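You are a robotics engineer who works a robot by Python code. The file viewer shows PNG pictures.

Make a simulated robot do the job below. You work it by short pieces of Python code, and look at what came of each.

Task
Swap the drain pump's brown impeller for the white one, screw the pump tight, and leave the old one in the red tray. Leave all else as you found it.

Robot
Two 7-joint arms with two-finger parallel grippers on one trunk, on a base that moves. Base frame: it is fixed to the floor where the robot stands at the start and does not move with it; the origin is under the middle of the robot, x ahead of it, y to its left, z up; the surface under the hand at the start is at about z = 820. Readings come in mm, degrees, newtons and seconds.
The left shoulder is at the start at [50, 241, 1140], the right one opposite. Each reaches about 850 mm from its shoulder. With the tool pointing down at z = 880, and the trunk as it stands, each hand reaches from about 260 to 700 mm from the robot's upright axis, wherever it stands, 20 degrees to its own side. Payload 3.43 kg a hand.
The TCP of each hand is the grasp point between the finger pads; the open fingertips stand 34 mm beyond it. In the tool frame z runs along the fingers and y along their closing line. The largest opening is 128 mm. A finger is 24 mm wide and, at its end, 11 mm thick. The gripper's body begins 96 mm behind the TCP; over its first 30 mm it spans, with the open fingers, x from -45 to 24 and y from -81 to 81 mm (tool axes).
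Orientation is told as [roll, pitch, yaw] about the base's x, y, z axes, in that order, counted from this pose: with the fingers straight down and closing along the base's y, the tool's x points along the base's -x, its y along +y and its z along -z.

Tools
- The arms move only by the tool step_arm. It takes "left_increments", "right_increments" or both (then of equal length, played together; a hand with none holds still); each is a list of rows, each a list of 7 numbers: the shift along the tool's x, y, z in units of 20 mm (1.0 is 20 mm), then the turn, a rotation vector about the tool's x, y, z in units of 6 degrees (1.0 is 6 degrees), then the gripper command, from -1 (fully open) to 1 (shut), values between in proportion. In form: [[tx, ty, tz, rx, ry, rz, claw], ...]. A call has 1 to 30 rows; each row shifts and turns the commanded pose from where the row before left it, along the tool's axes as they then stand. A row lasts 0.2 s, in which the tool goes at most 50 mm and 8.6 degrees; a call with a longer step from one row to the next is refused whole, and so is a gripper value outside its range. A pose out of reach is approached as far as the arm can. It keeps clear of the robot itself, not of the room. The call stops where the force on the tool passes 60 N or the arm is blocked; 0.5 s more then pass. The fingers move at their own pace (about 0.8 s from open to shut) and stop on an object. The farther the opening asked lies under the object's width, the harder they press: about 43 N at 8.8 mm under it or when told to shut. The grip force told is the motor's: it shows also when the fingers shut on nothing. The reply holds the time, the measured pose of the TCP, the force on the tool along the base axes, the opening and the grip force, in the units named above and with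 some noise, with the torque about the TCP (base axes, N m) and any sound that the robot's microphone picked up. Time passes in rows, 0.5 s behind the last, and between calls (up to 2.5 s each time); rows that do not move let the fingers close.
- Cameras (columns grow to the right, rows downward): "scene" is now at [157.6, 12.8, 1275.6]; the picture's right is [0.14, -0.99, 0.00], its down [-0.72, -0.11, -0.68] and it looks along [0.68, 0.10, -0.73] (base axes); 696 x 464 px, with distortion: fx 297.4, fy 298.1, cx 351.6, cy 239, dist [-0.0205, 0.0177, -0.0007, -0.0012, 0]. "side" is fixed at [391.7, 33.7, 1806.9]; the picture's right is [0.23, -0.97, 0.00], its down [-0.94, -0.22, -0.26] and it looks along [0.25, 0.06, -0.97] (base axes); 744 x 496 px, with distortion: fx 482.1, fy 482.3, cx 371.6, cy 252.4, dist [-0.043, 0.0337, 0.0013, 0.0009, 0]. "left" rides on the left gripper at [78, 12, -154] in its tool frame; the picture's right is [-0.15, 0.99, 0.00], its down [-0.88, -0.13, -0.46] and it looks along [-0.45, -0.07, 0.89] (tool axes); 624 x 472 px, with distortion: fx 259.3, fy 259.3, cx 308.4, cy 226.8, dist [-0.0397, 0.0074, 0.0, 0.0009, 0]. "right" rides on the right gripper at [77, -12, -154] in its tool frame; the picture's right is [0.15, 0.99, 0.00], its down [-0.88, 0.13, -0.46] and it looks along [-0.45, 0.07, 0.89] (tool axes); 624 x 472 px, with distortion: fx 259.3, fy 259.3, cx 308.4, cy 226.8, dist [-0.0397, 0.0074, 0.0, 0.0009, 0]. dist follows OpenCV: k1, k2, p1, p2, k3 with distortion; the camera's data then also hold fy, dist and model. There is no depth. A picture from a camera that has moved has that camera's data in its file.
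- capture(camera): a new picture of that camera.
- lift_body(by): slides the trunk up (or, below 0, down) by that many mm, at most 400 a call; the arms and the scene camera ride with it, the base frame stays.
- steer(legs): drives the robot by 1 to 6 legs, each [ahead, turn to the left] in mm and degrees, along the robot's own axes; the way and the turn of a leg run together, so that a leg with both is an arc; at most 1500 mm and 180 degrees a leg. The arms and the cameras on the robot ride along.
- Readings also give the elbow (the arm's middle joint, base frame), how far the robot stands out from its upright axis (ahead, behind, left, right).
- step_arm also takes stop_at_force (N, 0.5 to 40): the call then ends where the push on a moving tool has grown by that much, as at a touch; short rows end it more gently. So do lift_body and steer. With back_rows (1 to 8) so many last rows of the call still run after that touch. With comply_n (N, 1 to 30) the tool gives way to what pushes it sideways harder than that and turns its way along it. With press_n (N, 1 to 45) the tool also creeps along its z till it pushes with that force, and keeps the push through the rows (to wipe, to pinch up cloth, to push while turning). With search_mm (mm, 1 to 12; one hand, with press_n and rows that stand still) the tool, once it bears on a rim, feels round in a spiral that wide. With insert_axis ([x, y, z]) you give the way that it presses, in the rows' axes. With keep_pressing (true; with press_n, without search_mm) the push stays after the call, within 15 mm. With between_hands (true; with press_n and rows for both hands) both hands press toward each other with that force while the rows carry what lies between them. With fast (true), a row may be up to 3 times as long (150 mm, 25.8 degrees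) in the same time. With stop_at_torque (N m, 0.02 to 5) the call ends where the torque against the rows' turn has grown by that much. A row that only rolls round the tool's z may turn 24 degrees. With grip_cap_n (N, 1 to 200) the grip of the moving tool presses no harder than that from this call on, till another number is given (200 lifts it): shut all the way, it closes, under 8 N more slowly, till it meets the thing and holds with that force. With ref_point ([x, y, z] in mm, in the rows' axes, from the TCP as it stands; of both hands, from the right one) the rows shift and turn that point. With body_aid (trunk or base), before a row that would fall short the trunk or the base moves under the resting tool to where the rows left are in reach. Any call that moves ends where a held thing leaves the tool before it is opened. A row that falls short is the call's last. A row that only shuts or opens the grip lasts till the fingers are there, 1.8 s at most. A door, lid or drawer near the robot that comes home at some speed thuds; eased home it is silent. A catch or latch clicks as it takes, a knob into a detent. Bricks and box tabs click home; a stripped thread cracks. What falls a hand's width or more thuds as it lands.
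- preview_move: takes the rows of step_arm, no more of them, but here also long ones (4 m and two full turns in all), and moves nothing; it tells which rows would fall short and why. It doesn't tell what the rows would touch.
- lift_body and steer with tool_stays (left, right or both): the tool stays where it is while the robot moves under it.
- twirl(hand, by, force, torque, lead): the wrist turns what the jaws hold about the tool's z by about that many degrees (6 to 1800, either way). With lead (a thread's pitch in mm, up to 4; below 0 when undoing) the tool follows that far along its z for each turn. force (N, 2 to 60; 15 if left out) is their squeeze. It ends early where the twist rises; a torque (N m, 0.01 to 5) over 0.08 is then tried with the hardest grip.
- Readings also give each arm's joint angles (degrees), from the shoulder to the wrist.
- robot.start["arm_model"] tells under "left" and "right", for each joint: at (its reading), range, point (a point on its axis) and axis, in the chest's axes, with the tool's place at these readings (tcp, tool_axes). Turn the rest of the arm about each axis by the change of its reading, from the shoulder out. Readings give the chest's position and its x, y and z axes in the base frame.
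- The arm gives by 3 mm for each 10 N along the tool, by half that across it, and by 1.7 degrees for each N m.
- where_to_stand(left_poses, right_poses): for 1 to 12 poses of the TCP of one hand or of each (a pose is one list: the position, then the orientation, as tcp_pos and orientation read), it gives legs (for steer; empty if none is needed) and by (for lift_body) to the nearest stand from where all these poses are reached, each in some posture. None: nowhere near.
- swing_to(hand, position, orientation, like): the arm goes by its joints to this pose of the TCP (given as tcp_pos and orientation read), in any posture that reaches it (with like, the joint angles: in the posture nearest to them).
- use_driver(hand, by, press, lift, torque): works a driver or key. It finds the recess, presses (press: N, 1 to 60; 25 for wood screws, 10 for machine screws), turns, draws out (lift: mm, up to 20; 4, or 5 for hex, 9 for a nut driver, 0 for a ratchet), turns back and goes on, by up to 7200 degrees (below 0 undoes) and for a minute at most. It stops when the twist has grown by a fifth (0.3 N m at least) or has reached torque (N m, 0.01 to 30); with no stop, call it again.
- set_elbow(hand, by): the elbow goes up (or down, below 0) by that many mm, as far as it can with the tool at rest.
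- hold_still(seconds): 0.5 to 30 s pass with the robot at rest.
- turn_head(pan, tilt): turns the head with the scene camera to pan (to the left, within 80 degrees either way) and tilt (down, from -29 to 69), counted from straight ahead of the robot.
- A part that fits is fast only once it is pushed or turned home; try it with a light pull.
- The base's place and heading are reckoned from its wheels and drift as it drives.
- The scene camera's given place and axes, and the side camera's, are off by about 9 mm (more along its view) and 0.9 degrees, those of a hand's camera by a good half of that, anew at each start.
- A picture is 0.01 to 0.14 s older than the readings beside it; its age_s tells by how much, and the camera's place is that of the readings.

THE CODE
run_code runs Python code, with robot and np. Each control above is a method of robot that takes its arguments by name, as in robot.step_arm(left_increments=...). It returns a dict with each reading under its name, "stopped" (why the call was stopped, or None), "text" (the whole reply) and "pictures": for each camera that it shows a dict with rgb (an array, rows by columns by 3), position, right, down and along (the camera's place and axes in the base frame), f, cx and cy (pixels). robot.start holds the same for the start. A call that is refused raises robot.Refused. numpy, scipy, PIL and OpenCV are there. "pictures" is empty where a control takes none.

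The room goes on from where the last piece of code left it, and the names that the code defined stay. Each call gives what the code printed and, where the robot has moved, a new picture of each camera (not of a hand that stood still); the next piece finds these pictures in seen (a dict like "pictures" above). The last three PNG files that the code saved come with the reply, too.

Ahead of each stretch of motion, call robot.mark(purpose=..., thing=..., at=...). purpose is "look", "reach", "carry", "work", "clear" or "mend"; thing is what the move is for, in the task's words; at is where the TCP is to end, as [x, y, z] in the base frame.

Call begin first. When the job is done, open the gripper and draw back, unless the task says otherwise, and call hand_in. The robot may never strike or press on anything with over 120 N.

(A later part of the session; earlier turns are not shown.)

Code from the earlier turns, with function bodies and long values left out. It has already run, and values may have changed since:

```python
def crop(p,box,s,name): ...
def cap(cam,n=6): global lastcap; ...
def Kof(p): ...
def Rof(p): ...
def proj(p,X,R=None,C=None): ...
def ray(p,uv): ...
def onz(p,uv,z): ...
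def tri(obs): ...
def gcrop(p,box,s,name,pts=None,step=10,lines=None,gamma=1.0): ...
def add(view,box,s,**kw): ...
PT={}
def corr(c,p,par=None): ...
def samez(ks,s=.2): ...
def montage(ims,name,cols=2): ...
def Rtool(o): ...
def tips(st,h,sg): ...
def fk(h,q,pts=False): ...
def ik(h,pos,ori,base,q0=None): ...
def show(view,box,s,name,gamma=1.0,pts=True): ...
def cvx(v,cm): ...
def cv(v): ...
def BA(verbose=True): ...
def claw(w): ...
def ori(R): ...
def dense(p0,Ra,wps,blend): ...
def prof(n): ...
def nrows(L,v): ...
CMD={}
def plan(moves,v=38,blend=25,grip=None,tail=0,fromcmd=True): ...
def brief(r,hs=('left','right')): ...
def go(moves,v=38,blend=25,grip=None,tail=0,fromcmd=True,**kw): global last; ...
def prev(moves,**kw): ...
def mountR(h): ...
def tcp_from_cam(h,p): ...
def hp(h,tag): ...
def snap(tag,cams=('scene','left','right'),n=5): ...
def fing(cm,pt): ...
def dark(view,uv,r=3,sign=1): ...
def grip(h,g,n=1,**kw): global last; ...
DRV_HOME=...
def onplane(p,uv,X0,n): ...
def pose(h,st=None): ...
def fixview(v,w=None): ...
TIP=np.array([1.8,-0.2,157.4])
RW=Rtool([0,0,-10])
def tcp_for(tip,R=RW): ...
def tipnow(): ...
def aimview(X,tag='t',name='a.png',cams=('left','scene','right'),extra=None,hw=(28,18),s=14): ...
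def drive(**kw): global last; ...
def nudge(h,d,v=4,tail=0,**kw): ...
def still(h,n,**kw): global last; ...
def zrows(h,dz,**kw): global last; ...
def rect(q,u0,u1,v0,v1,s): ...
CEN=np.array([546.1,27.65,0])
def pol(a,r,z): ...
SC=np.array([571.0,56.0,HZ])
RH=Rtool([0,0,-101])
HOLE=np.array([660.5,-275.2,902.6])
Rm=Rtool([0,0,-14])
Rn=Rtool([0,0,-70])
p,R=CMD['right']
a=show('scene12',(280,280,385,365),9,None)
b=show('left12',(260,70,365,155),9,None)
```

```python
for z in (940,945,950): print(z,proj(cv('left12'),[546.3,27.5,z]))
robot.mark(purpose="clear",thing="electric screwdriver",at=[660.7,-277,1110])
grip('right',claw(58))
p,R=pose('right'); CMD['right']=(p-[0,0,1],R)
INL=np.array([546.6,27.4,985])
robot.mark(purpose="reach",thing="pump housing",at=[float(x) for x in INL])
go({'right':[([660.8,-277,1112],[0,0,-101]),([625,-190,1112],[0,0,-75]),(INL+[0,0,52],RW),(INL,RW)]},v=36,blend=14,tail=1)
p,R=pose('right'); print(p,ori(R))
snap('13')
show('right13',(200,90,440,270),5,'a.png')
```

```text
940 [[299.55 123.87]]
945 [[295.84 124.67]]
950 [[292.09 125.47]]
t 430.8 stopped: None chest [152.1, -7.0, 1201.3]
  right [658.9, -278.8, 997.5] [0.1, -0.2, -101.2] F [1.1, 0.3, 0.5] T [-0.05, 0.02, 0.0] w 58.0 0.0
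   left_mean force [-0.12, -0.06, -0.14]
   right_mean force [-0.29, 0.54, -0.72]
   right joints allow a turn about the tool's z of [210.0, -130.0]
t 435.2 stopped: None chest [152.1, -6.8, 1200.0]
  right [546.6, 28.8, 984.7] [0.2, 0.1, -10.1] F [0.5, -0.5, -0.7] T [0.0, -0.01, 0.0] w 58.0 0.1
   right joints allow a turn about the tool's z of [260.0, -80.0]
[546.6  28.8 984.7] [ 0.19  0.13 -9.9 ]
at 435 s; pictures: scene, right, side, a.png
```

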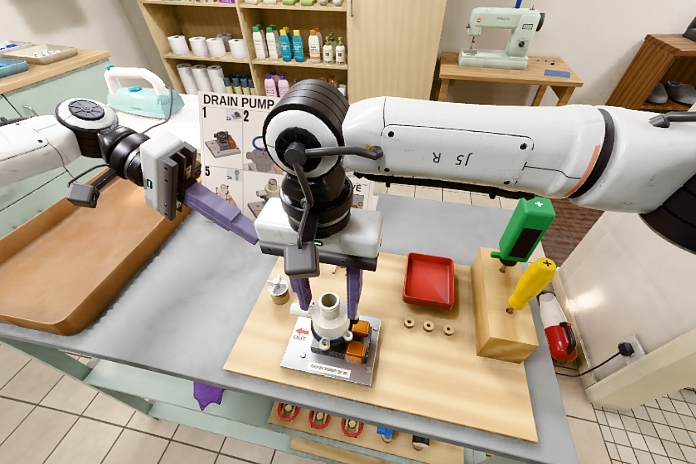

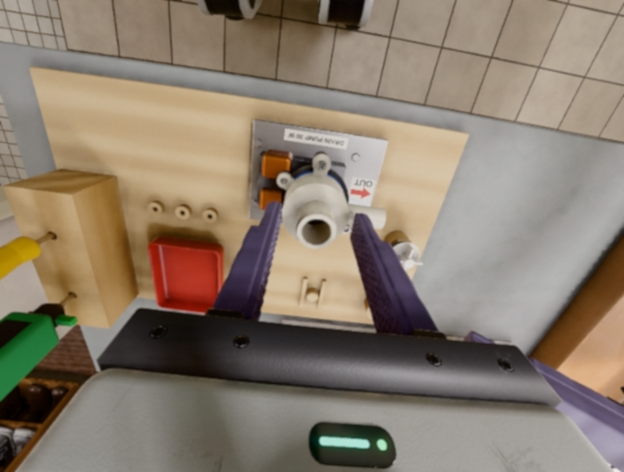

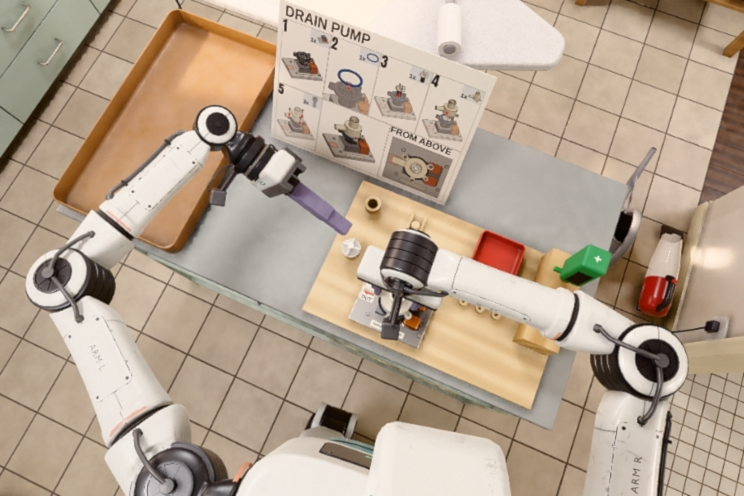

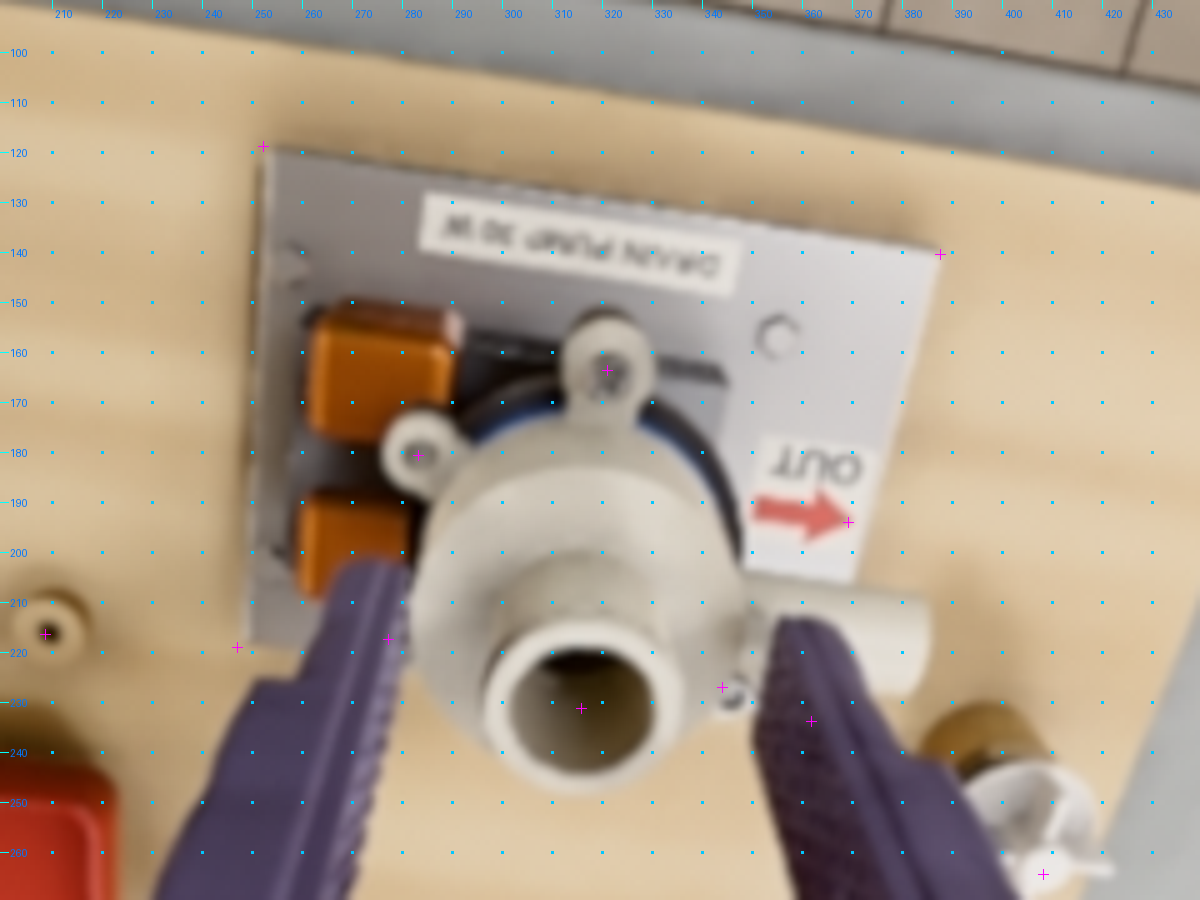

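```python
p,R=CMD['right']
go({'right':[(p+[-0.3,-1.1,-4],R)]},v=4,grip={'right':claw(38)})
grip('right',1.0,grip_cap_n=30)
HOUS=pose('right'); HOUSC=CMD['right']; print(HOUS[0],ori(HOUS[1]),HOUSC[0])
snap('14')
robot.mark(purpose="carry",thing="pump housing off the pump",at=[460,-215,1020])
p,R=CMD['right']
go({'right':[(p+[0,0,16],R)]},v=2,stop_at_force=6,tail=2)
snap('15')
montage([gcrop(cv('left'+t),(250,65,365,160),8,None) for t in('14','15')],'a.png',2)
montage([gcrop(cv('right'+t),(250,130,400,260),6,None) for t in('14','15')],'b.png',2)
```

```text
t 436.1 stopped: None chest [152.1, -6.8, 1200.0]
  right [546.7, 27.6, 982.3] [0.2, 0.1, -10.1] F [-0.1, -0.1, 0.9] T [0.02, -0.02, 0.0] w 38.0 0.0
   right joints allow a turn about the tool's z of [260.0, -80.0]
t 437.5 stopped: None chest [152.1, -6.9, 1200.0]
  right [546.8, 27.6, 982.1] [0.2, 0.1, -10.1] F [0.1, 0.3, -0.5] T [-0.03, -0.03, 0.0] w 28.1 25.1
   left_mean force [0.07, 0.04, 0.16]
   right_mean force [-0.1, -0.05, -0.04]
   right joints allow a turn about the tool's z of [260.0, -80.0]
[546.8  27.6 982.1] [  0.11   0.03 -10.05] [546.3  26.3 981. ]
t 440.1 stopped: None chest [152.1, -6.9, 1200.0]
  right [546.3, 29.5, 997.3] [0.2, 0.1, -10.1] F [0.4, 0.5, -0.8] T [0.02, 0.0, -0.01] w 28.1 25.2
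   left_mean force [-0.28, -0.09, -0.04]
   right_mean force [-0.34, 0.16, -0.7]
   right joints allow a turn about the tool's z of [260.0, -80.0]
at 440 s; pictures: scene, right, side, a.png, b.png
```

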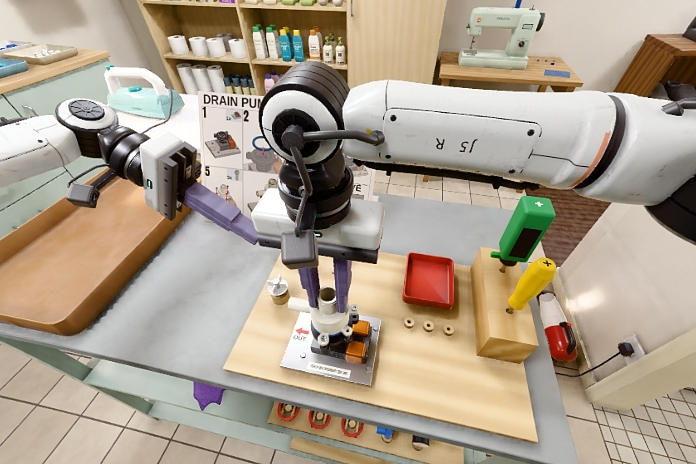

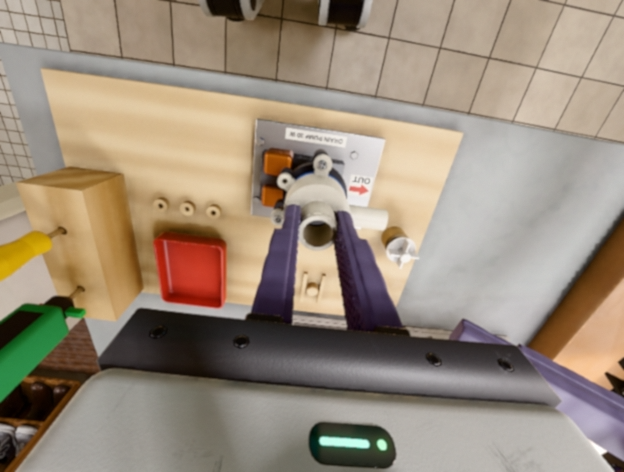

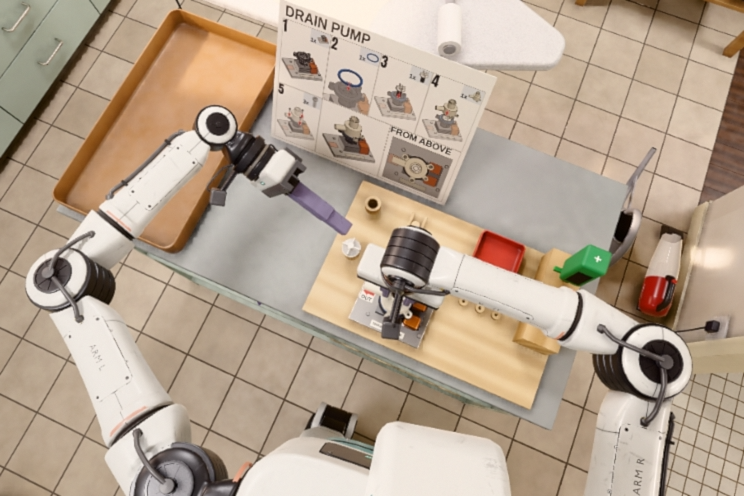

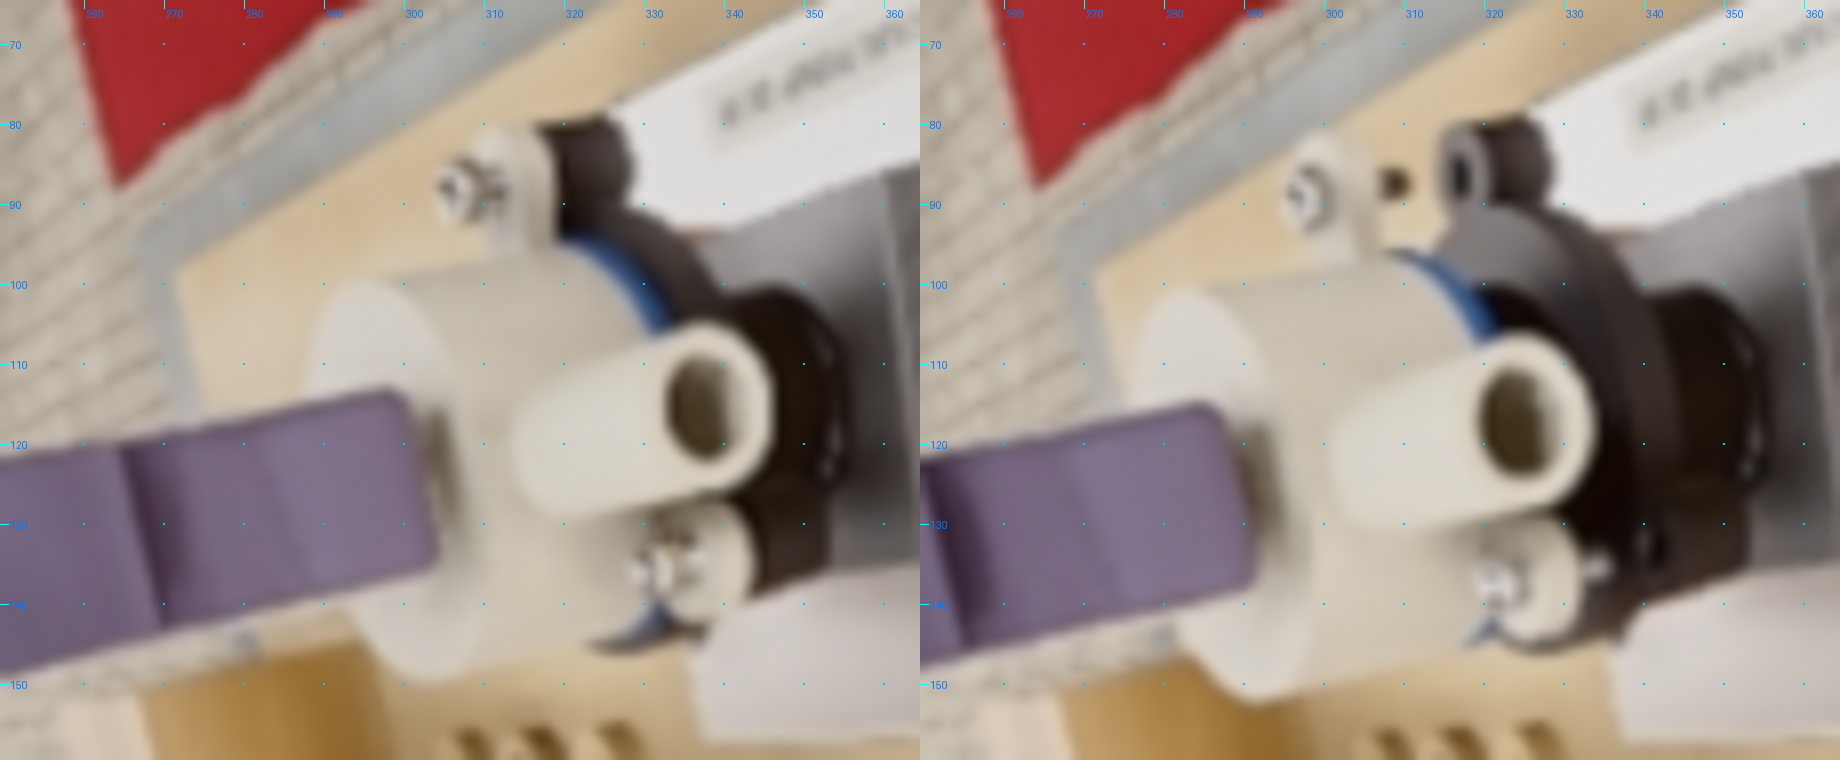

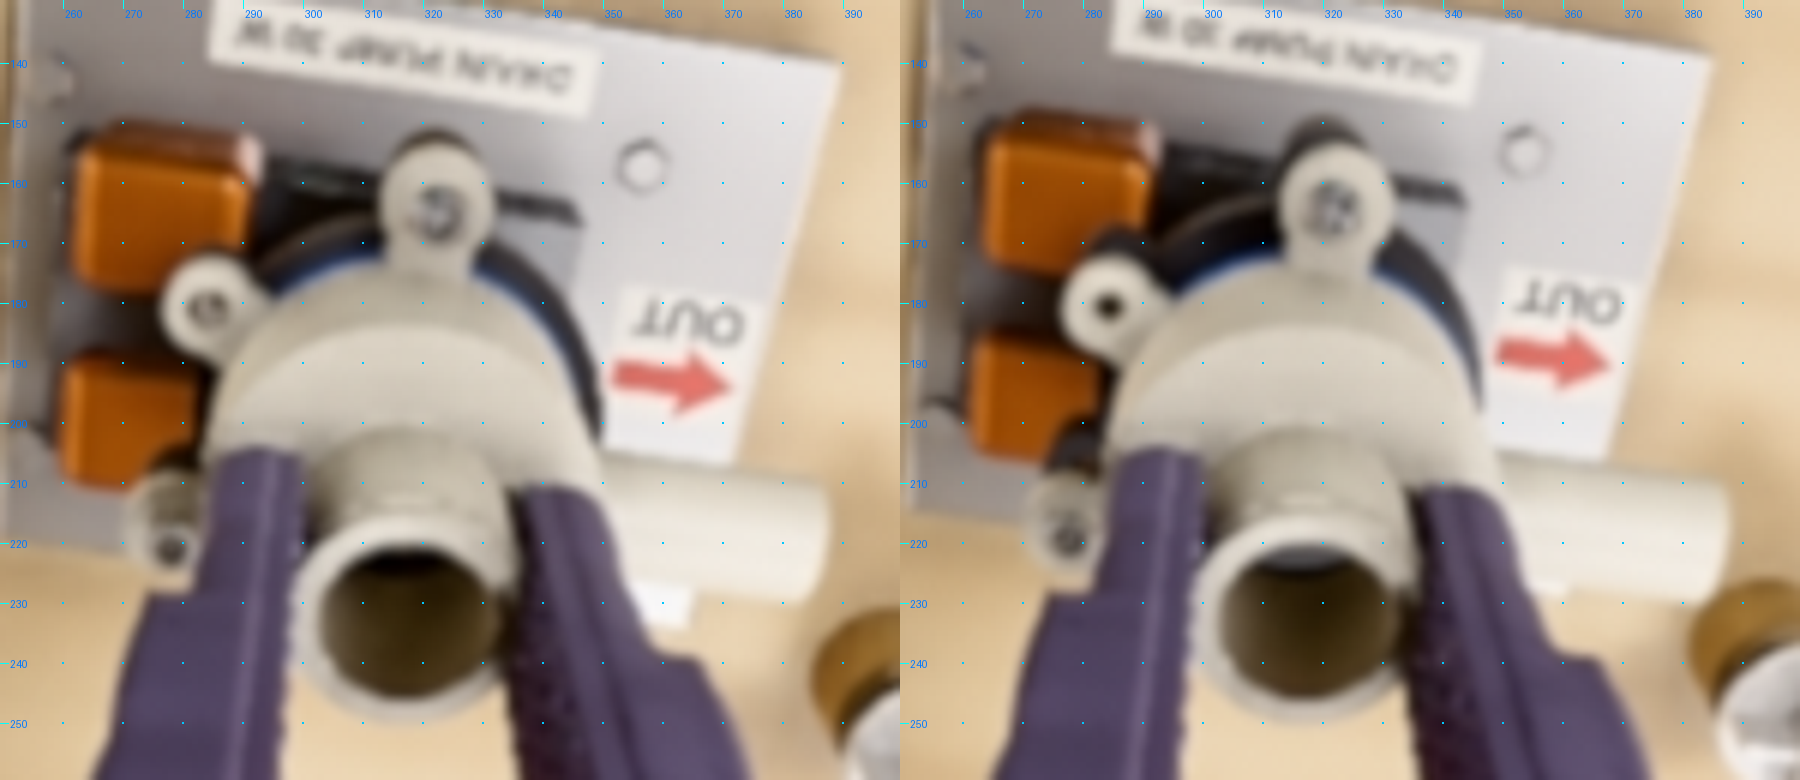

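```python
last=robot.hold_still(seconds=4); brief(last,['right'])
snap('16')
montage([gcrop(cv('left16'),(250,65,365,160),8,None,gamma=.6),gcrop(cv('scene16'),(275,275,390,370),8,None,gamma=.6)],'a.png',2)
```

```text
t 444.1 stopped: None chest [152.1, -6.9, 1200.0]
  right [546.3, 29.6, 997.2] [0.2, 0.1, -10.1] F [1.1, 0.8, 0.7] T [0.01, -0.01, 0.0] w 28.1 25.0
   left_mean force [-0.14, -0.05, 0.01]
   right_mean force [0.02, -0.03, -0.67]
at 444 s; pictures: scene, side, a.png
```

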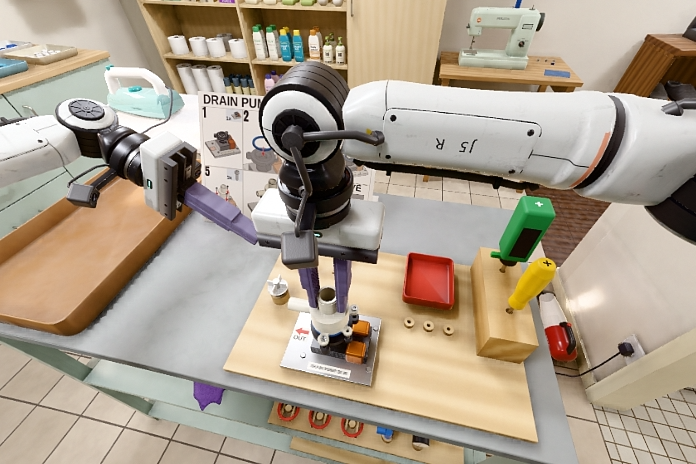

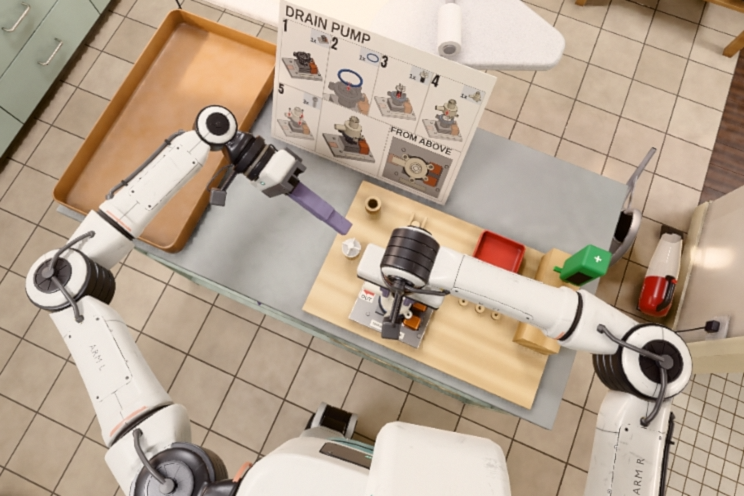

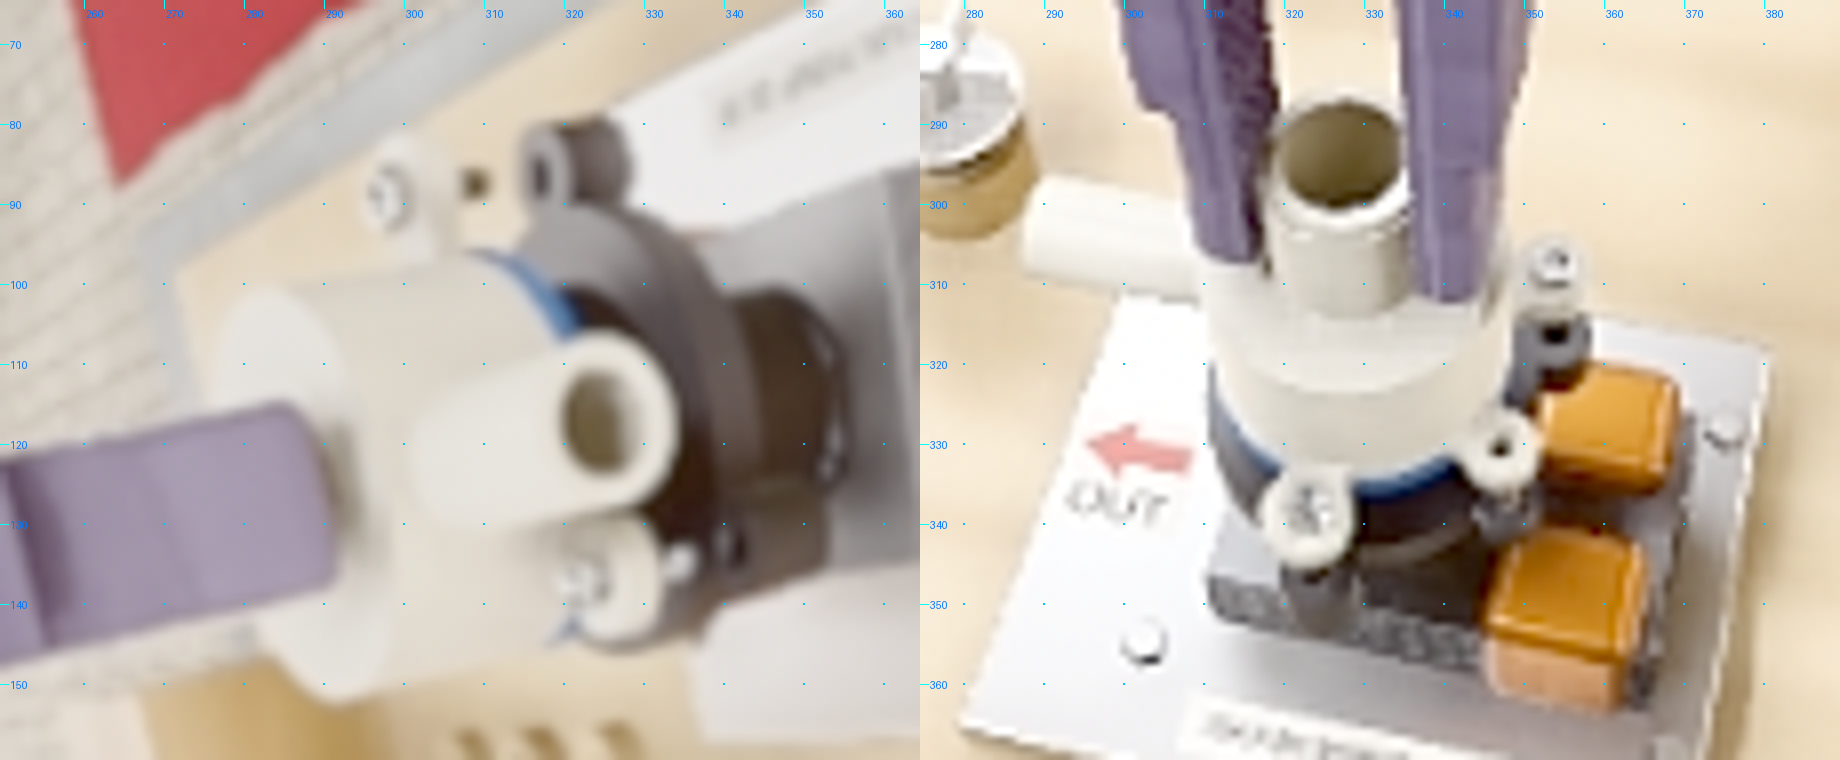

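```python
p,R=CMD['right']
go({'right':[(p+[0,-0.8,34],R)]},v=7)
snap('17')
montage([gcrop(cv('left17'),(235,65,365,170),7,None,gamma=.6),gcrop(cv('scene17'),(270,260,400,365),7,None,gamma=.6)],'a.png',2)
```

```text
t 445.8 stopped: None chest [152.1, -6.9, 1200.0]
  right [548.4, 27.0, 1031.3] [0.2, 0.1, -10.1] F [-0.2, -0.1, 0.2] T [0.0, -0.02, 0.03] w 28.1 24.6
   right joints allow a turn about the tool's z of [280.0, -80.0]
at 446 s; pictures: scene, right, side, a.png
```

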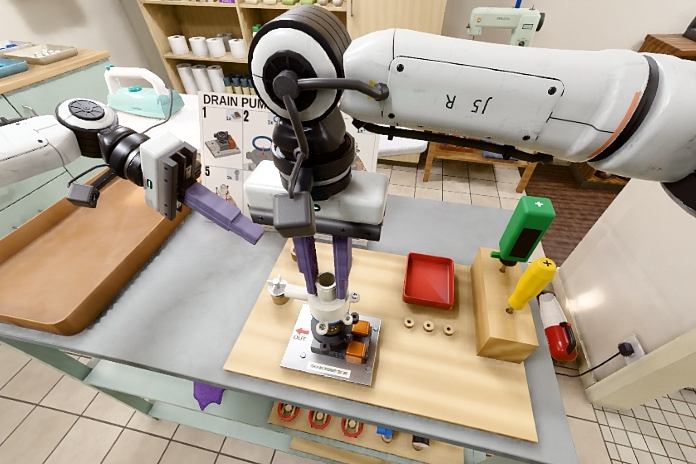

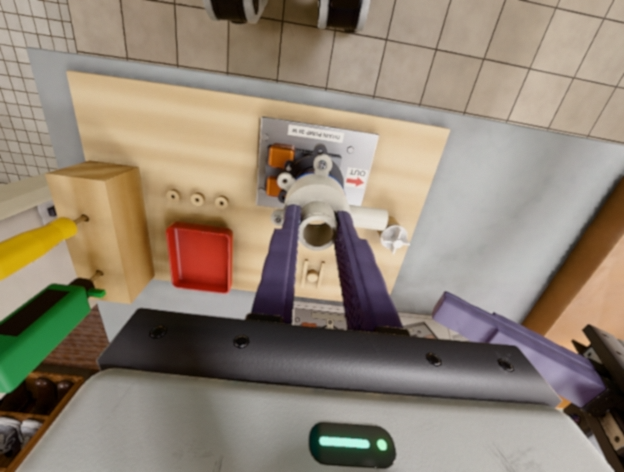

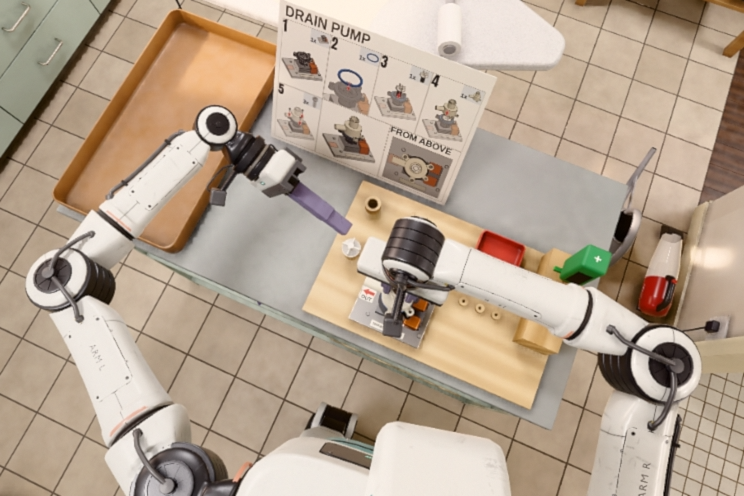

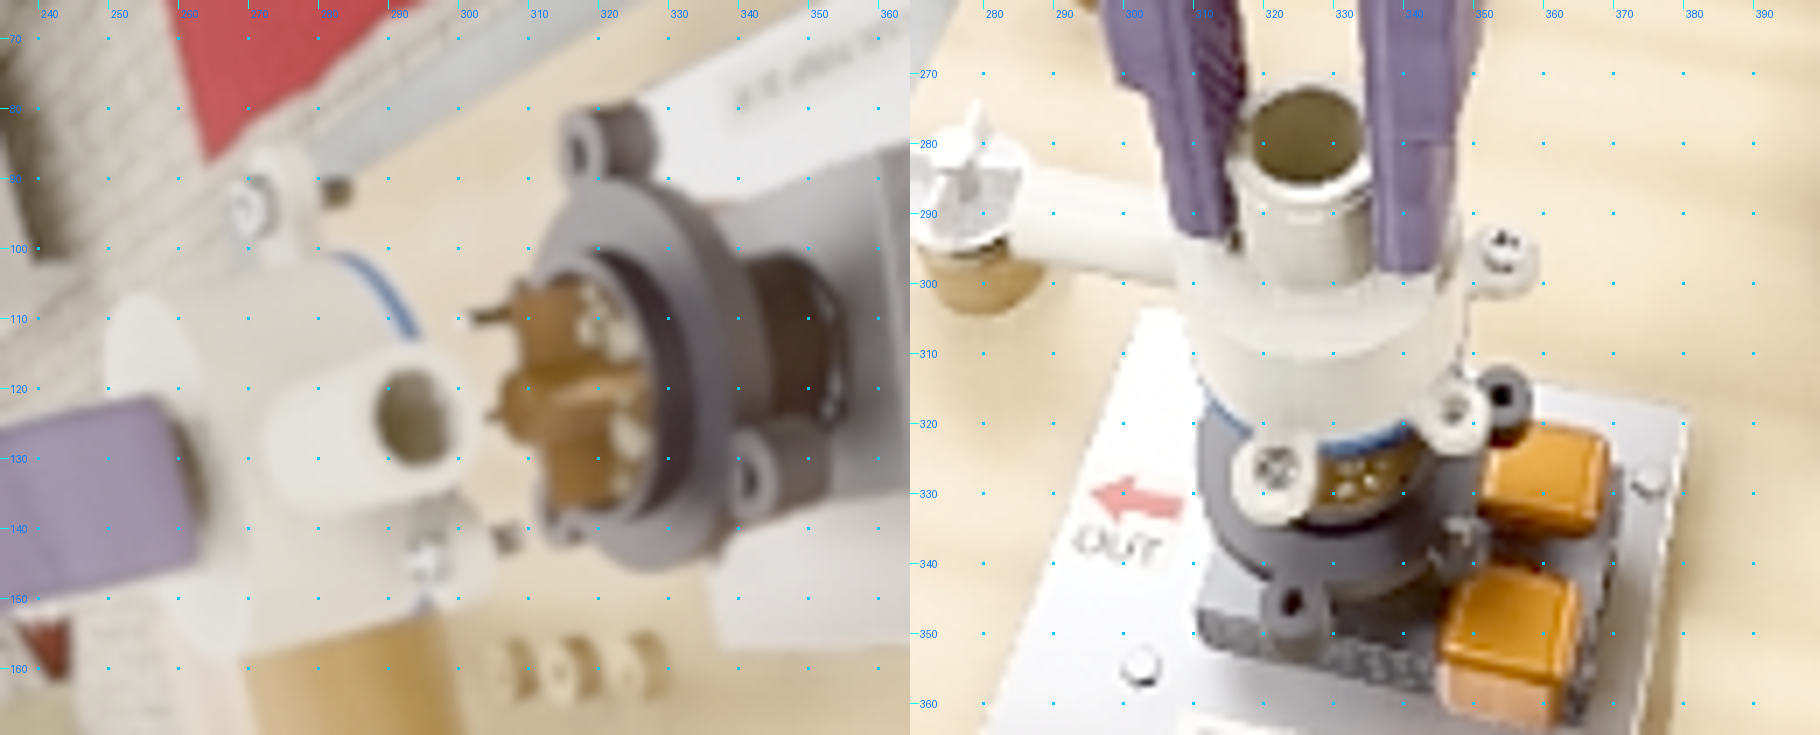

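```python
p,R=CMD['right']
HPARK=np.array([478,-175,928.])
robot.mark(purpose="carry",thing="pump housing aside",at=[float(x) for x in HPARK])
go({'right':[([510,-90,1031],R),([480,-168,990],R),(HPARK,R)]},v=18,blend=25)
snap('18',('scene','left','right','side'),n=8)
montage([gcrop(cv('left18'),(290,70,370,150),10,None,gamma=.7),gcrop(cv('scene18'),(290,280,370,360),10,None,gamma=.7),gcrop(cv('side18'),(356,260,436,340),10,None,gamma=.7),gcrop(cv('left18'),(400,130,480,210),10,None,gamma=1.5)],'a.png',2)
```

```text
t 450.0 stopped: None chest [152.1, -6.9, 1200.0]
  right [478.8, -173.2, 927.2] [0.2, 0.1, -10.1] F [0.4, -0.9, 0.4] T [0.02, -0.01, -0.01] w 28.1 25.6
   right joints allow a turn about the tool's z of [260.0, -80.0]
at 450 s; pictures: scene, right, side, a.png
```

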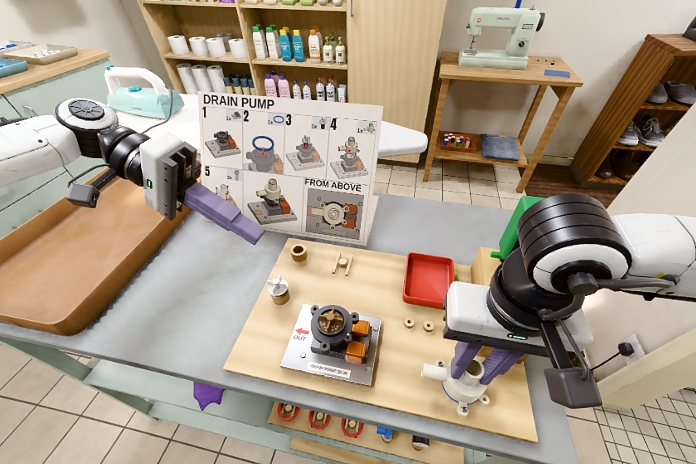

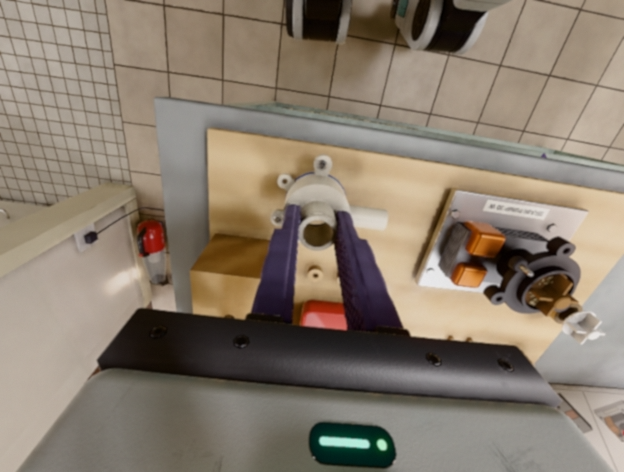

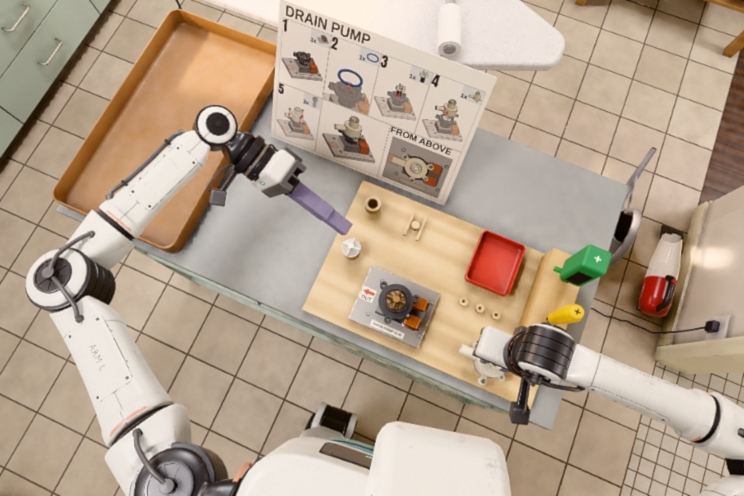

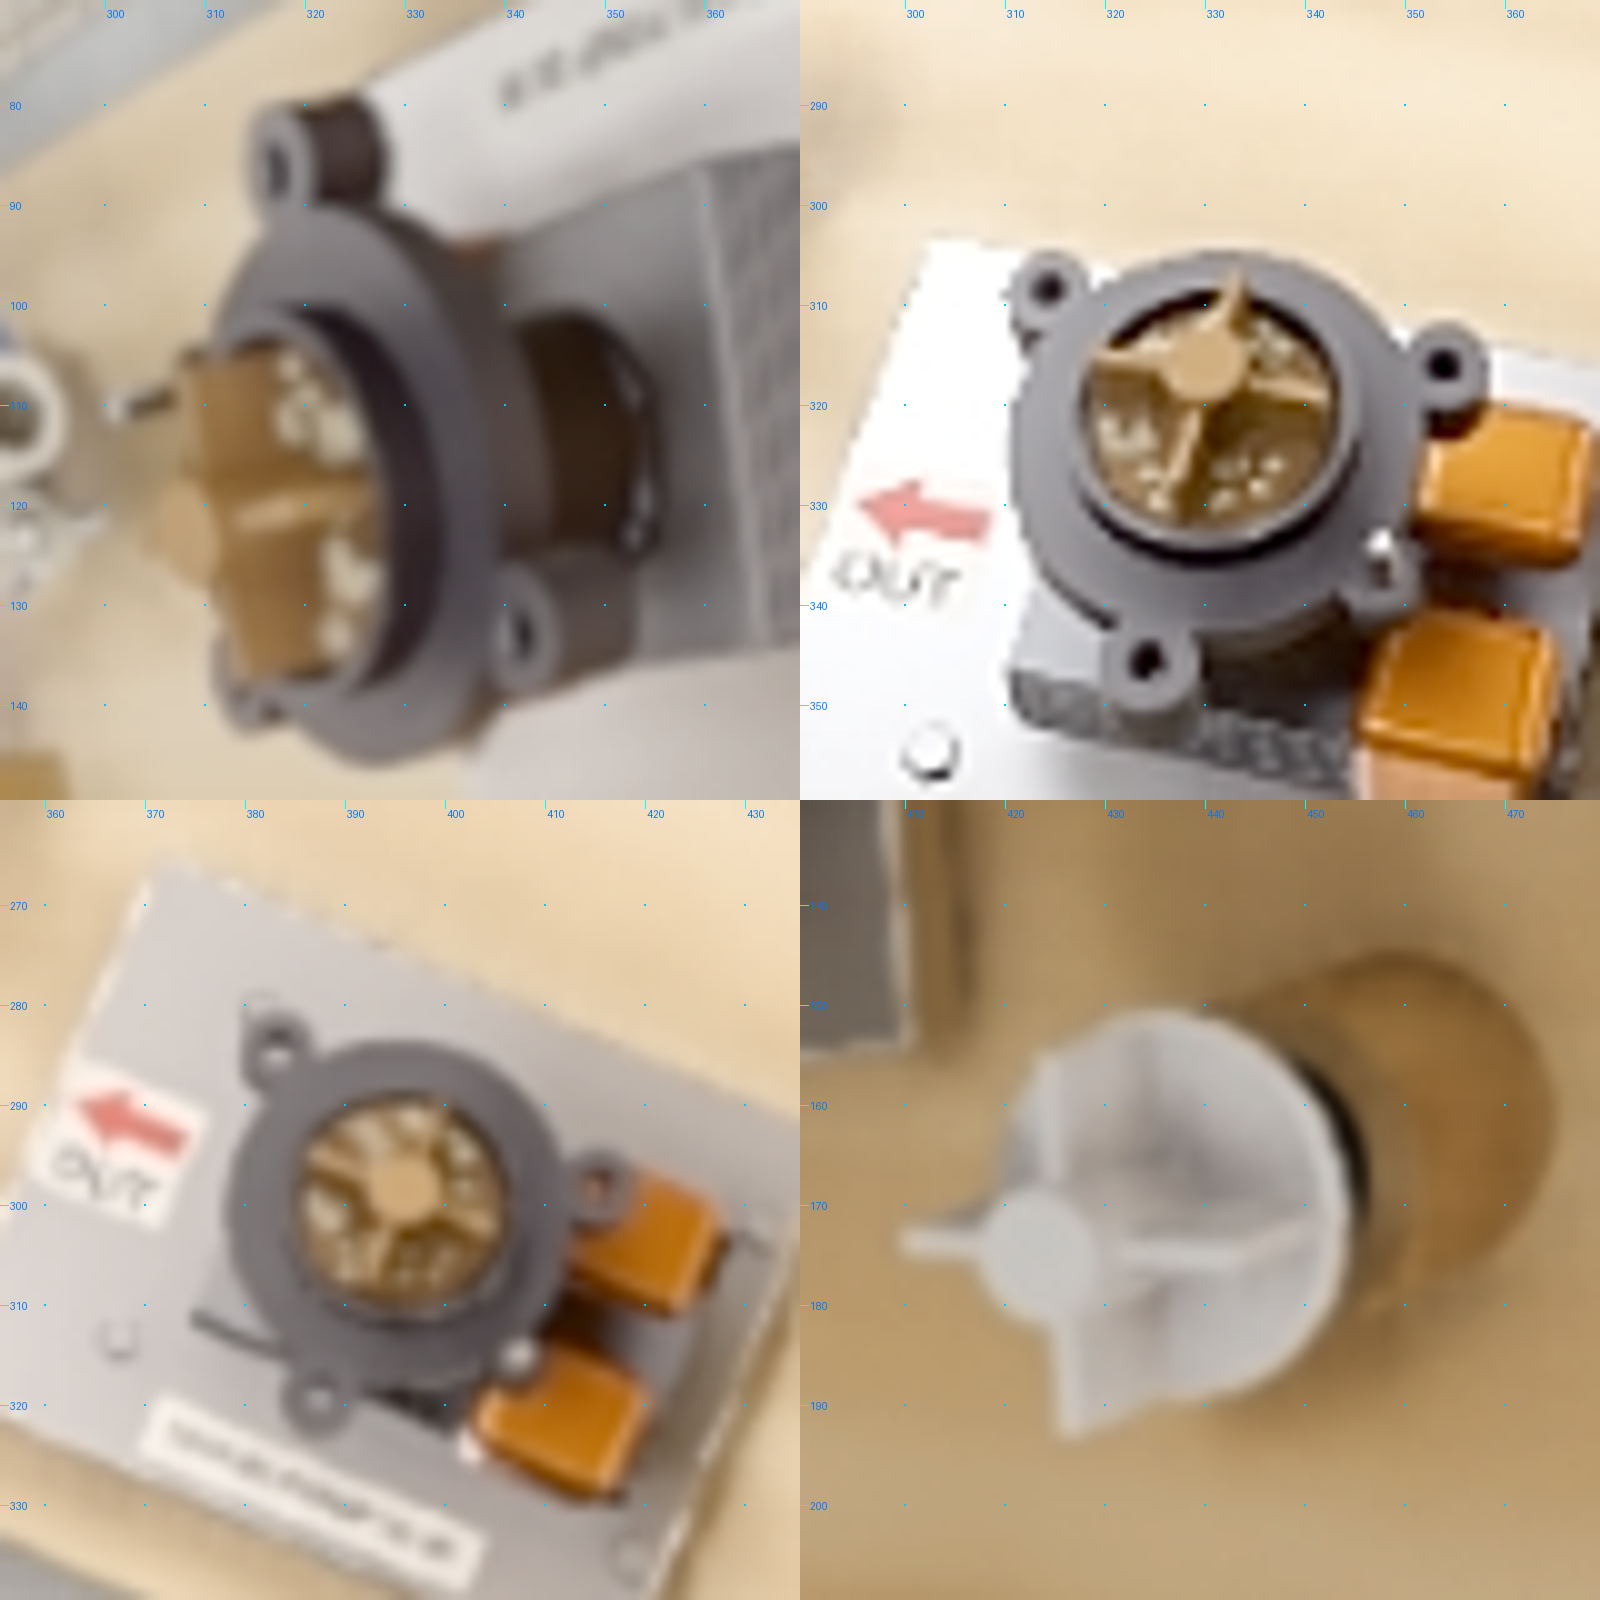

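```python
L,Sc,Sd,Rr=[cv(c+'18') for c in('left','scene','side','right')]
print('hub',tri([(L,(308,123)),(Sc,(330,315.7)),(Sd,(395.7,298.3))]))
print('vane+y',tri([(L,(319.3,120.3)),(Sc,(318.3,314.8))]))
print('vane+x',tri([(L,(314.3,137.3)),(Sc,(333.2,306.5))]))
print('vane-x',tri([(L,(307.8,105.5)),(Sc,(326.3,327.8))]))
print('bossA',tri([(L,(317,86.3)),(Sc,(324.3,345.6))])); print('bossC',tri([(L,(341.8,133)),(Sc,(314.5,308.4))]))
print('pin top',tri([(L,(301,110.5)),(Sc,(347.6,333.7))]))
print('white hub',tri([(L,(423.3,175.2)),(Sc,(275.9,280.3)),(Sd,(350.4,245.3))]))
for z in (884,886,888): print(z,[onz(L,uv,z) for uv in [(409.5,173.4),(443.5,175.3),(424.3,155),(426.3,193.5)]])
def circ(c,r,z,n=40): return [[c[0]+r*np.cos(a),c[1]+r*np.sin(a),z] for a in np.linspace(0,2*np.pi,n)]
montage([gcrop(L,(290,70,370,150),10,None,gamma=.7,lines=[proj(L,circ(CEN,21,911))]),gcrop(Rr,(500,240,620,355),7,None,gamma=.6,lines=[proj(Rr,circ(CEN,21,911))])],'a.png',2)
```

```text
hub (array([546.66,  27.48, 928.52]), [array([ 0.1, -0.5]), array([ 0. , -0.4]), array([ 0.3, -0.2])])
vane+y (array([550.47,  45.69, 923.74]), [array([ 0.1, -0.4]), array([ 0.2, -0.5])])
vane+x (array([564.53,  24.16, 924.13]), [array([ 0., -0.]), array([ 0., -0.])])
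vane-x (array([528.4 ,  31.62, 924.71]), [array([ 0. , -0.2]), array([ 0.1, -0.2])])
bossA (array([509.34,  34.03, 906.6 ]), [array([ 0.1, -0.2]), array([ 0.2, -0.3])])
bossC (array([571.73,  55.8 , 905.8 ]), [array([ 0.1, -0.2]), array([ 0.2, -0.3])])
pin top (array([523.69,  -0.08, 917.67]), [array([ 0.1, -0.3]), array([ 0.2, -0.4])])
white hub (array([638.15, 136.7 , 887.08]), [array([-0. , -0.3]), array([-0.2,  0.1]), array([ 0.4, -0.7])])
884 [array([634.78, 118.03, 884.  ]), array([641.93, 155.16, 884.  ]), array([620.51, 140.02, 884.  ]), array([657.04, 132.77, 884.  ])]
886 [array([634.53, 119.91, 886.  ]), array([641.61, 156.68, 886.  ]), array([620.4 , 141.69, 886.  ]), array([656.57, 134.51, 886.  ])]
888 [array([634.28, 121.78, 888.  ]), array([641.29, 158.2 , 888.  ]), array([620.28, 143.36, 888.  ]), array([656.1 , 136.25, 888.  ])]
at 450 s; pictures: a.png
```

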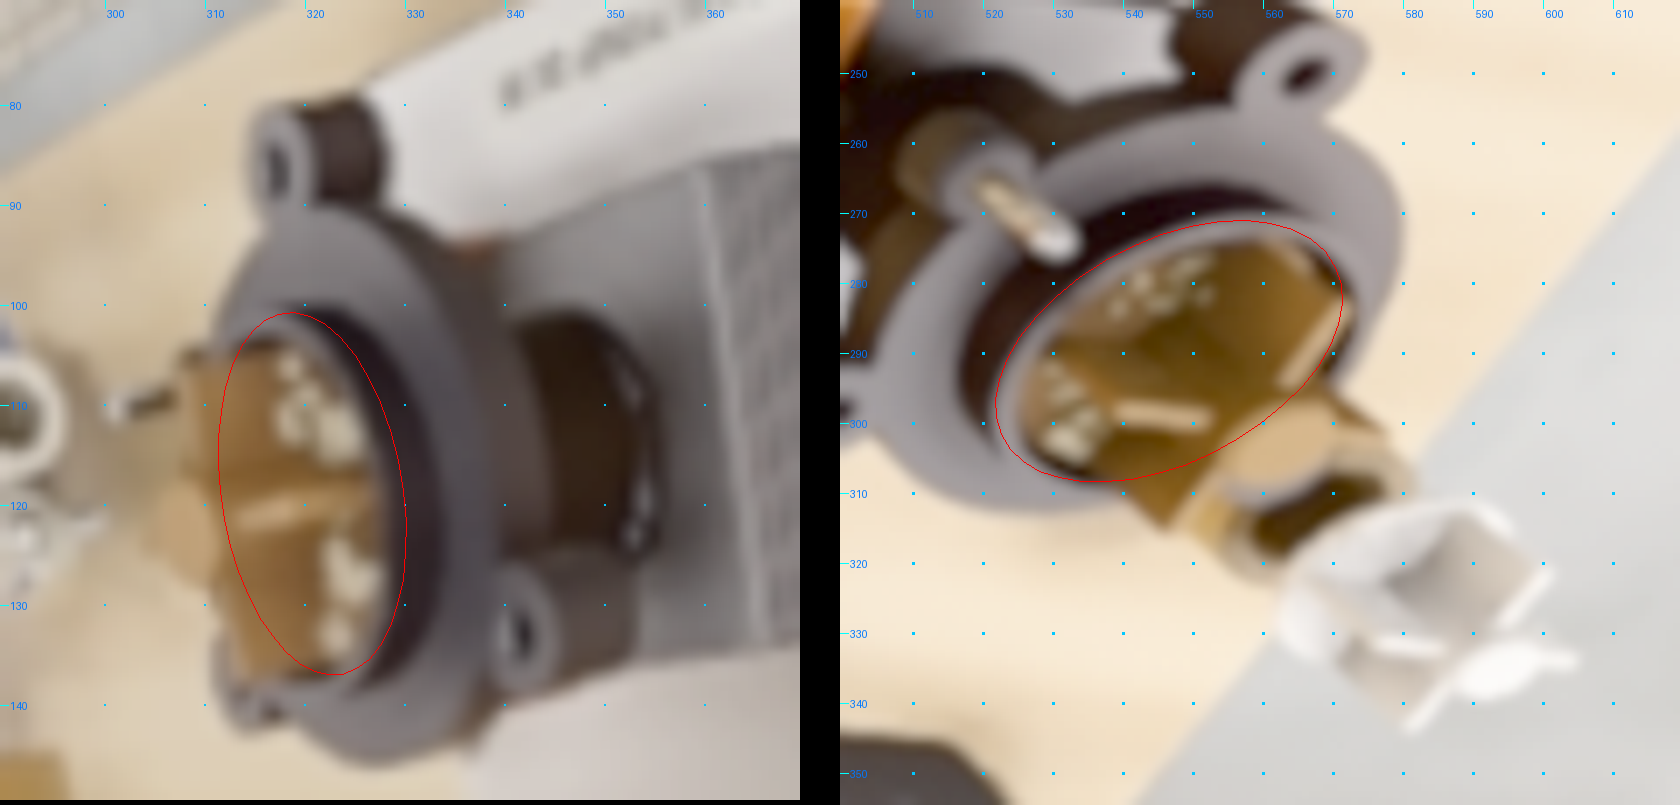

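```python
RI=Rtool([0,0,-11]); IMP=np.array([546.5,27.6,947.5])
robot.mark(purpose="reach",thing="brown impeller",at=[float(x) for x in IMP])
go({'left':[(IMP+[0,0,55],RI),(IMP+[0,0,20],RI)]},v=32,blend=18,grip={'left':claw(48)},tail=1)
p,R=pose('left'); print(p,ori(R))
snap('19')
def fingerpts(h):
    p,R=pose(h); w=last[h+'_grip_width']/2
    return [p+R@np.array([x,y,34]) for x in(-12,12) for y in(-w,w)]
L=cv('left19'); Rr=cv('right19')
montage([gcrop(L,(250,140,380,260),7,None,gamma=.7,pts=proj(L,[[546.5,27.6,928.5]]+fingerpts('left')),lines=[proj(L,circ([546.5,27.6],21,911.5))]),gcrop(Rr,(494,240,624,360),7,None,gamma=.6,pts=proj(Rr,fingerpts('left')))],'a.png',2)
```

```text
t 453.1 stopped: None chest [152.1, -6.9, 1200.4]
  left [546.3, 28.0, 967.0] [0.2, -0.1, -11.2] F [-0.6, 0.1, 0.4] T [0.02, -0.07, -0.02] w 48.4 0.0
   left joints allow a turn about the tool's z of [250.0, -120.0]
[546.3  28.  967. ] [  0.16  -0.17 -11.27]
at 453 s; pictures: scene, left, side, a.png
```

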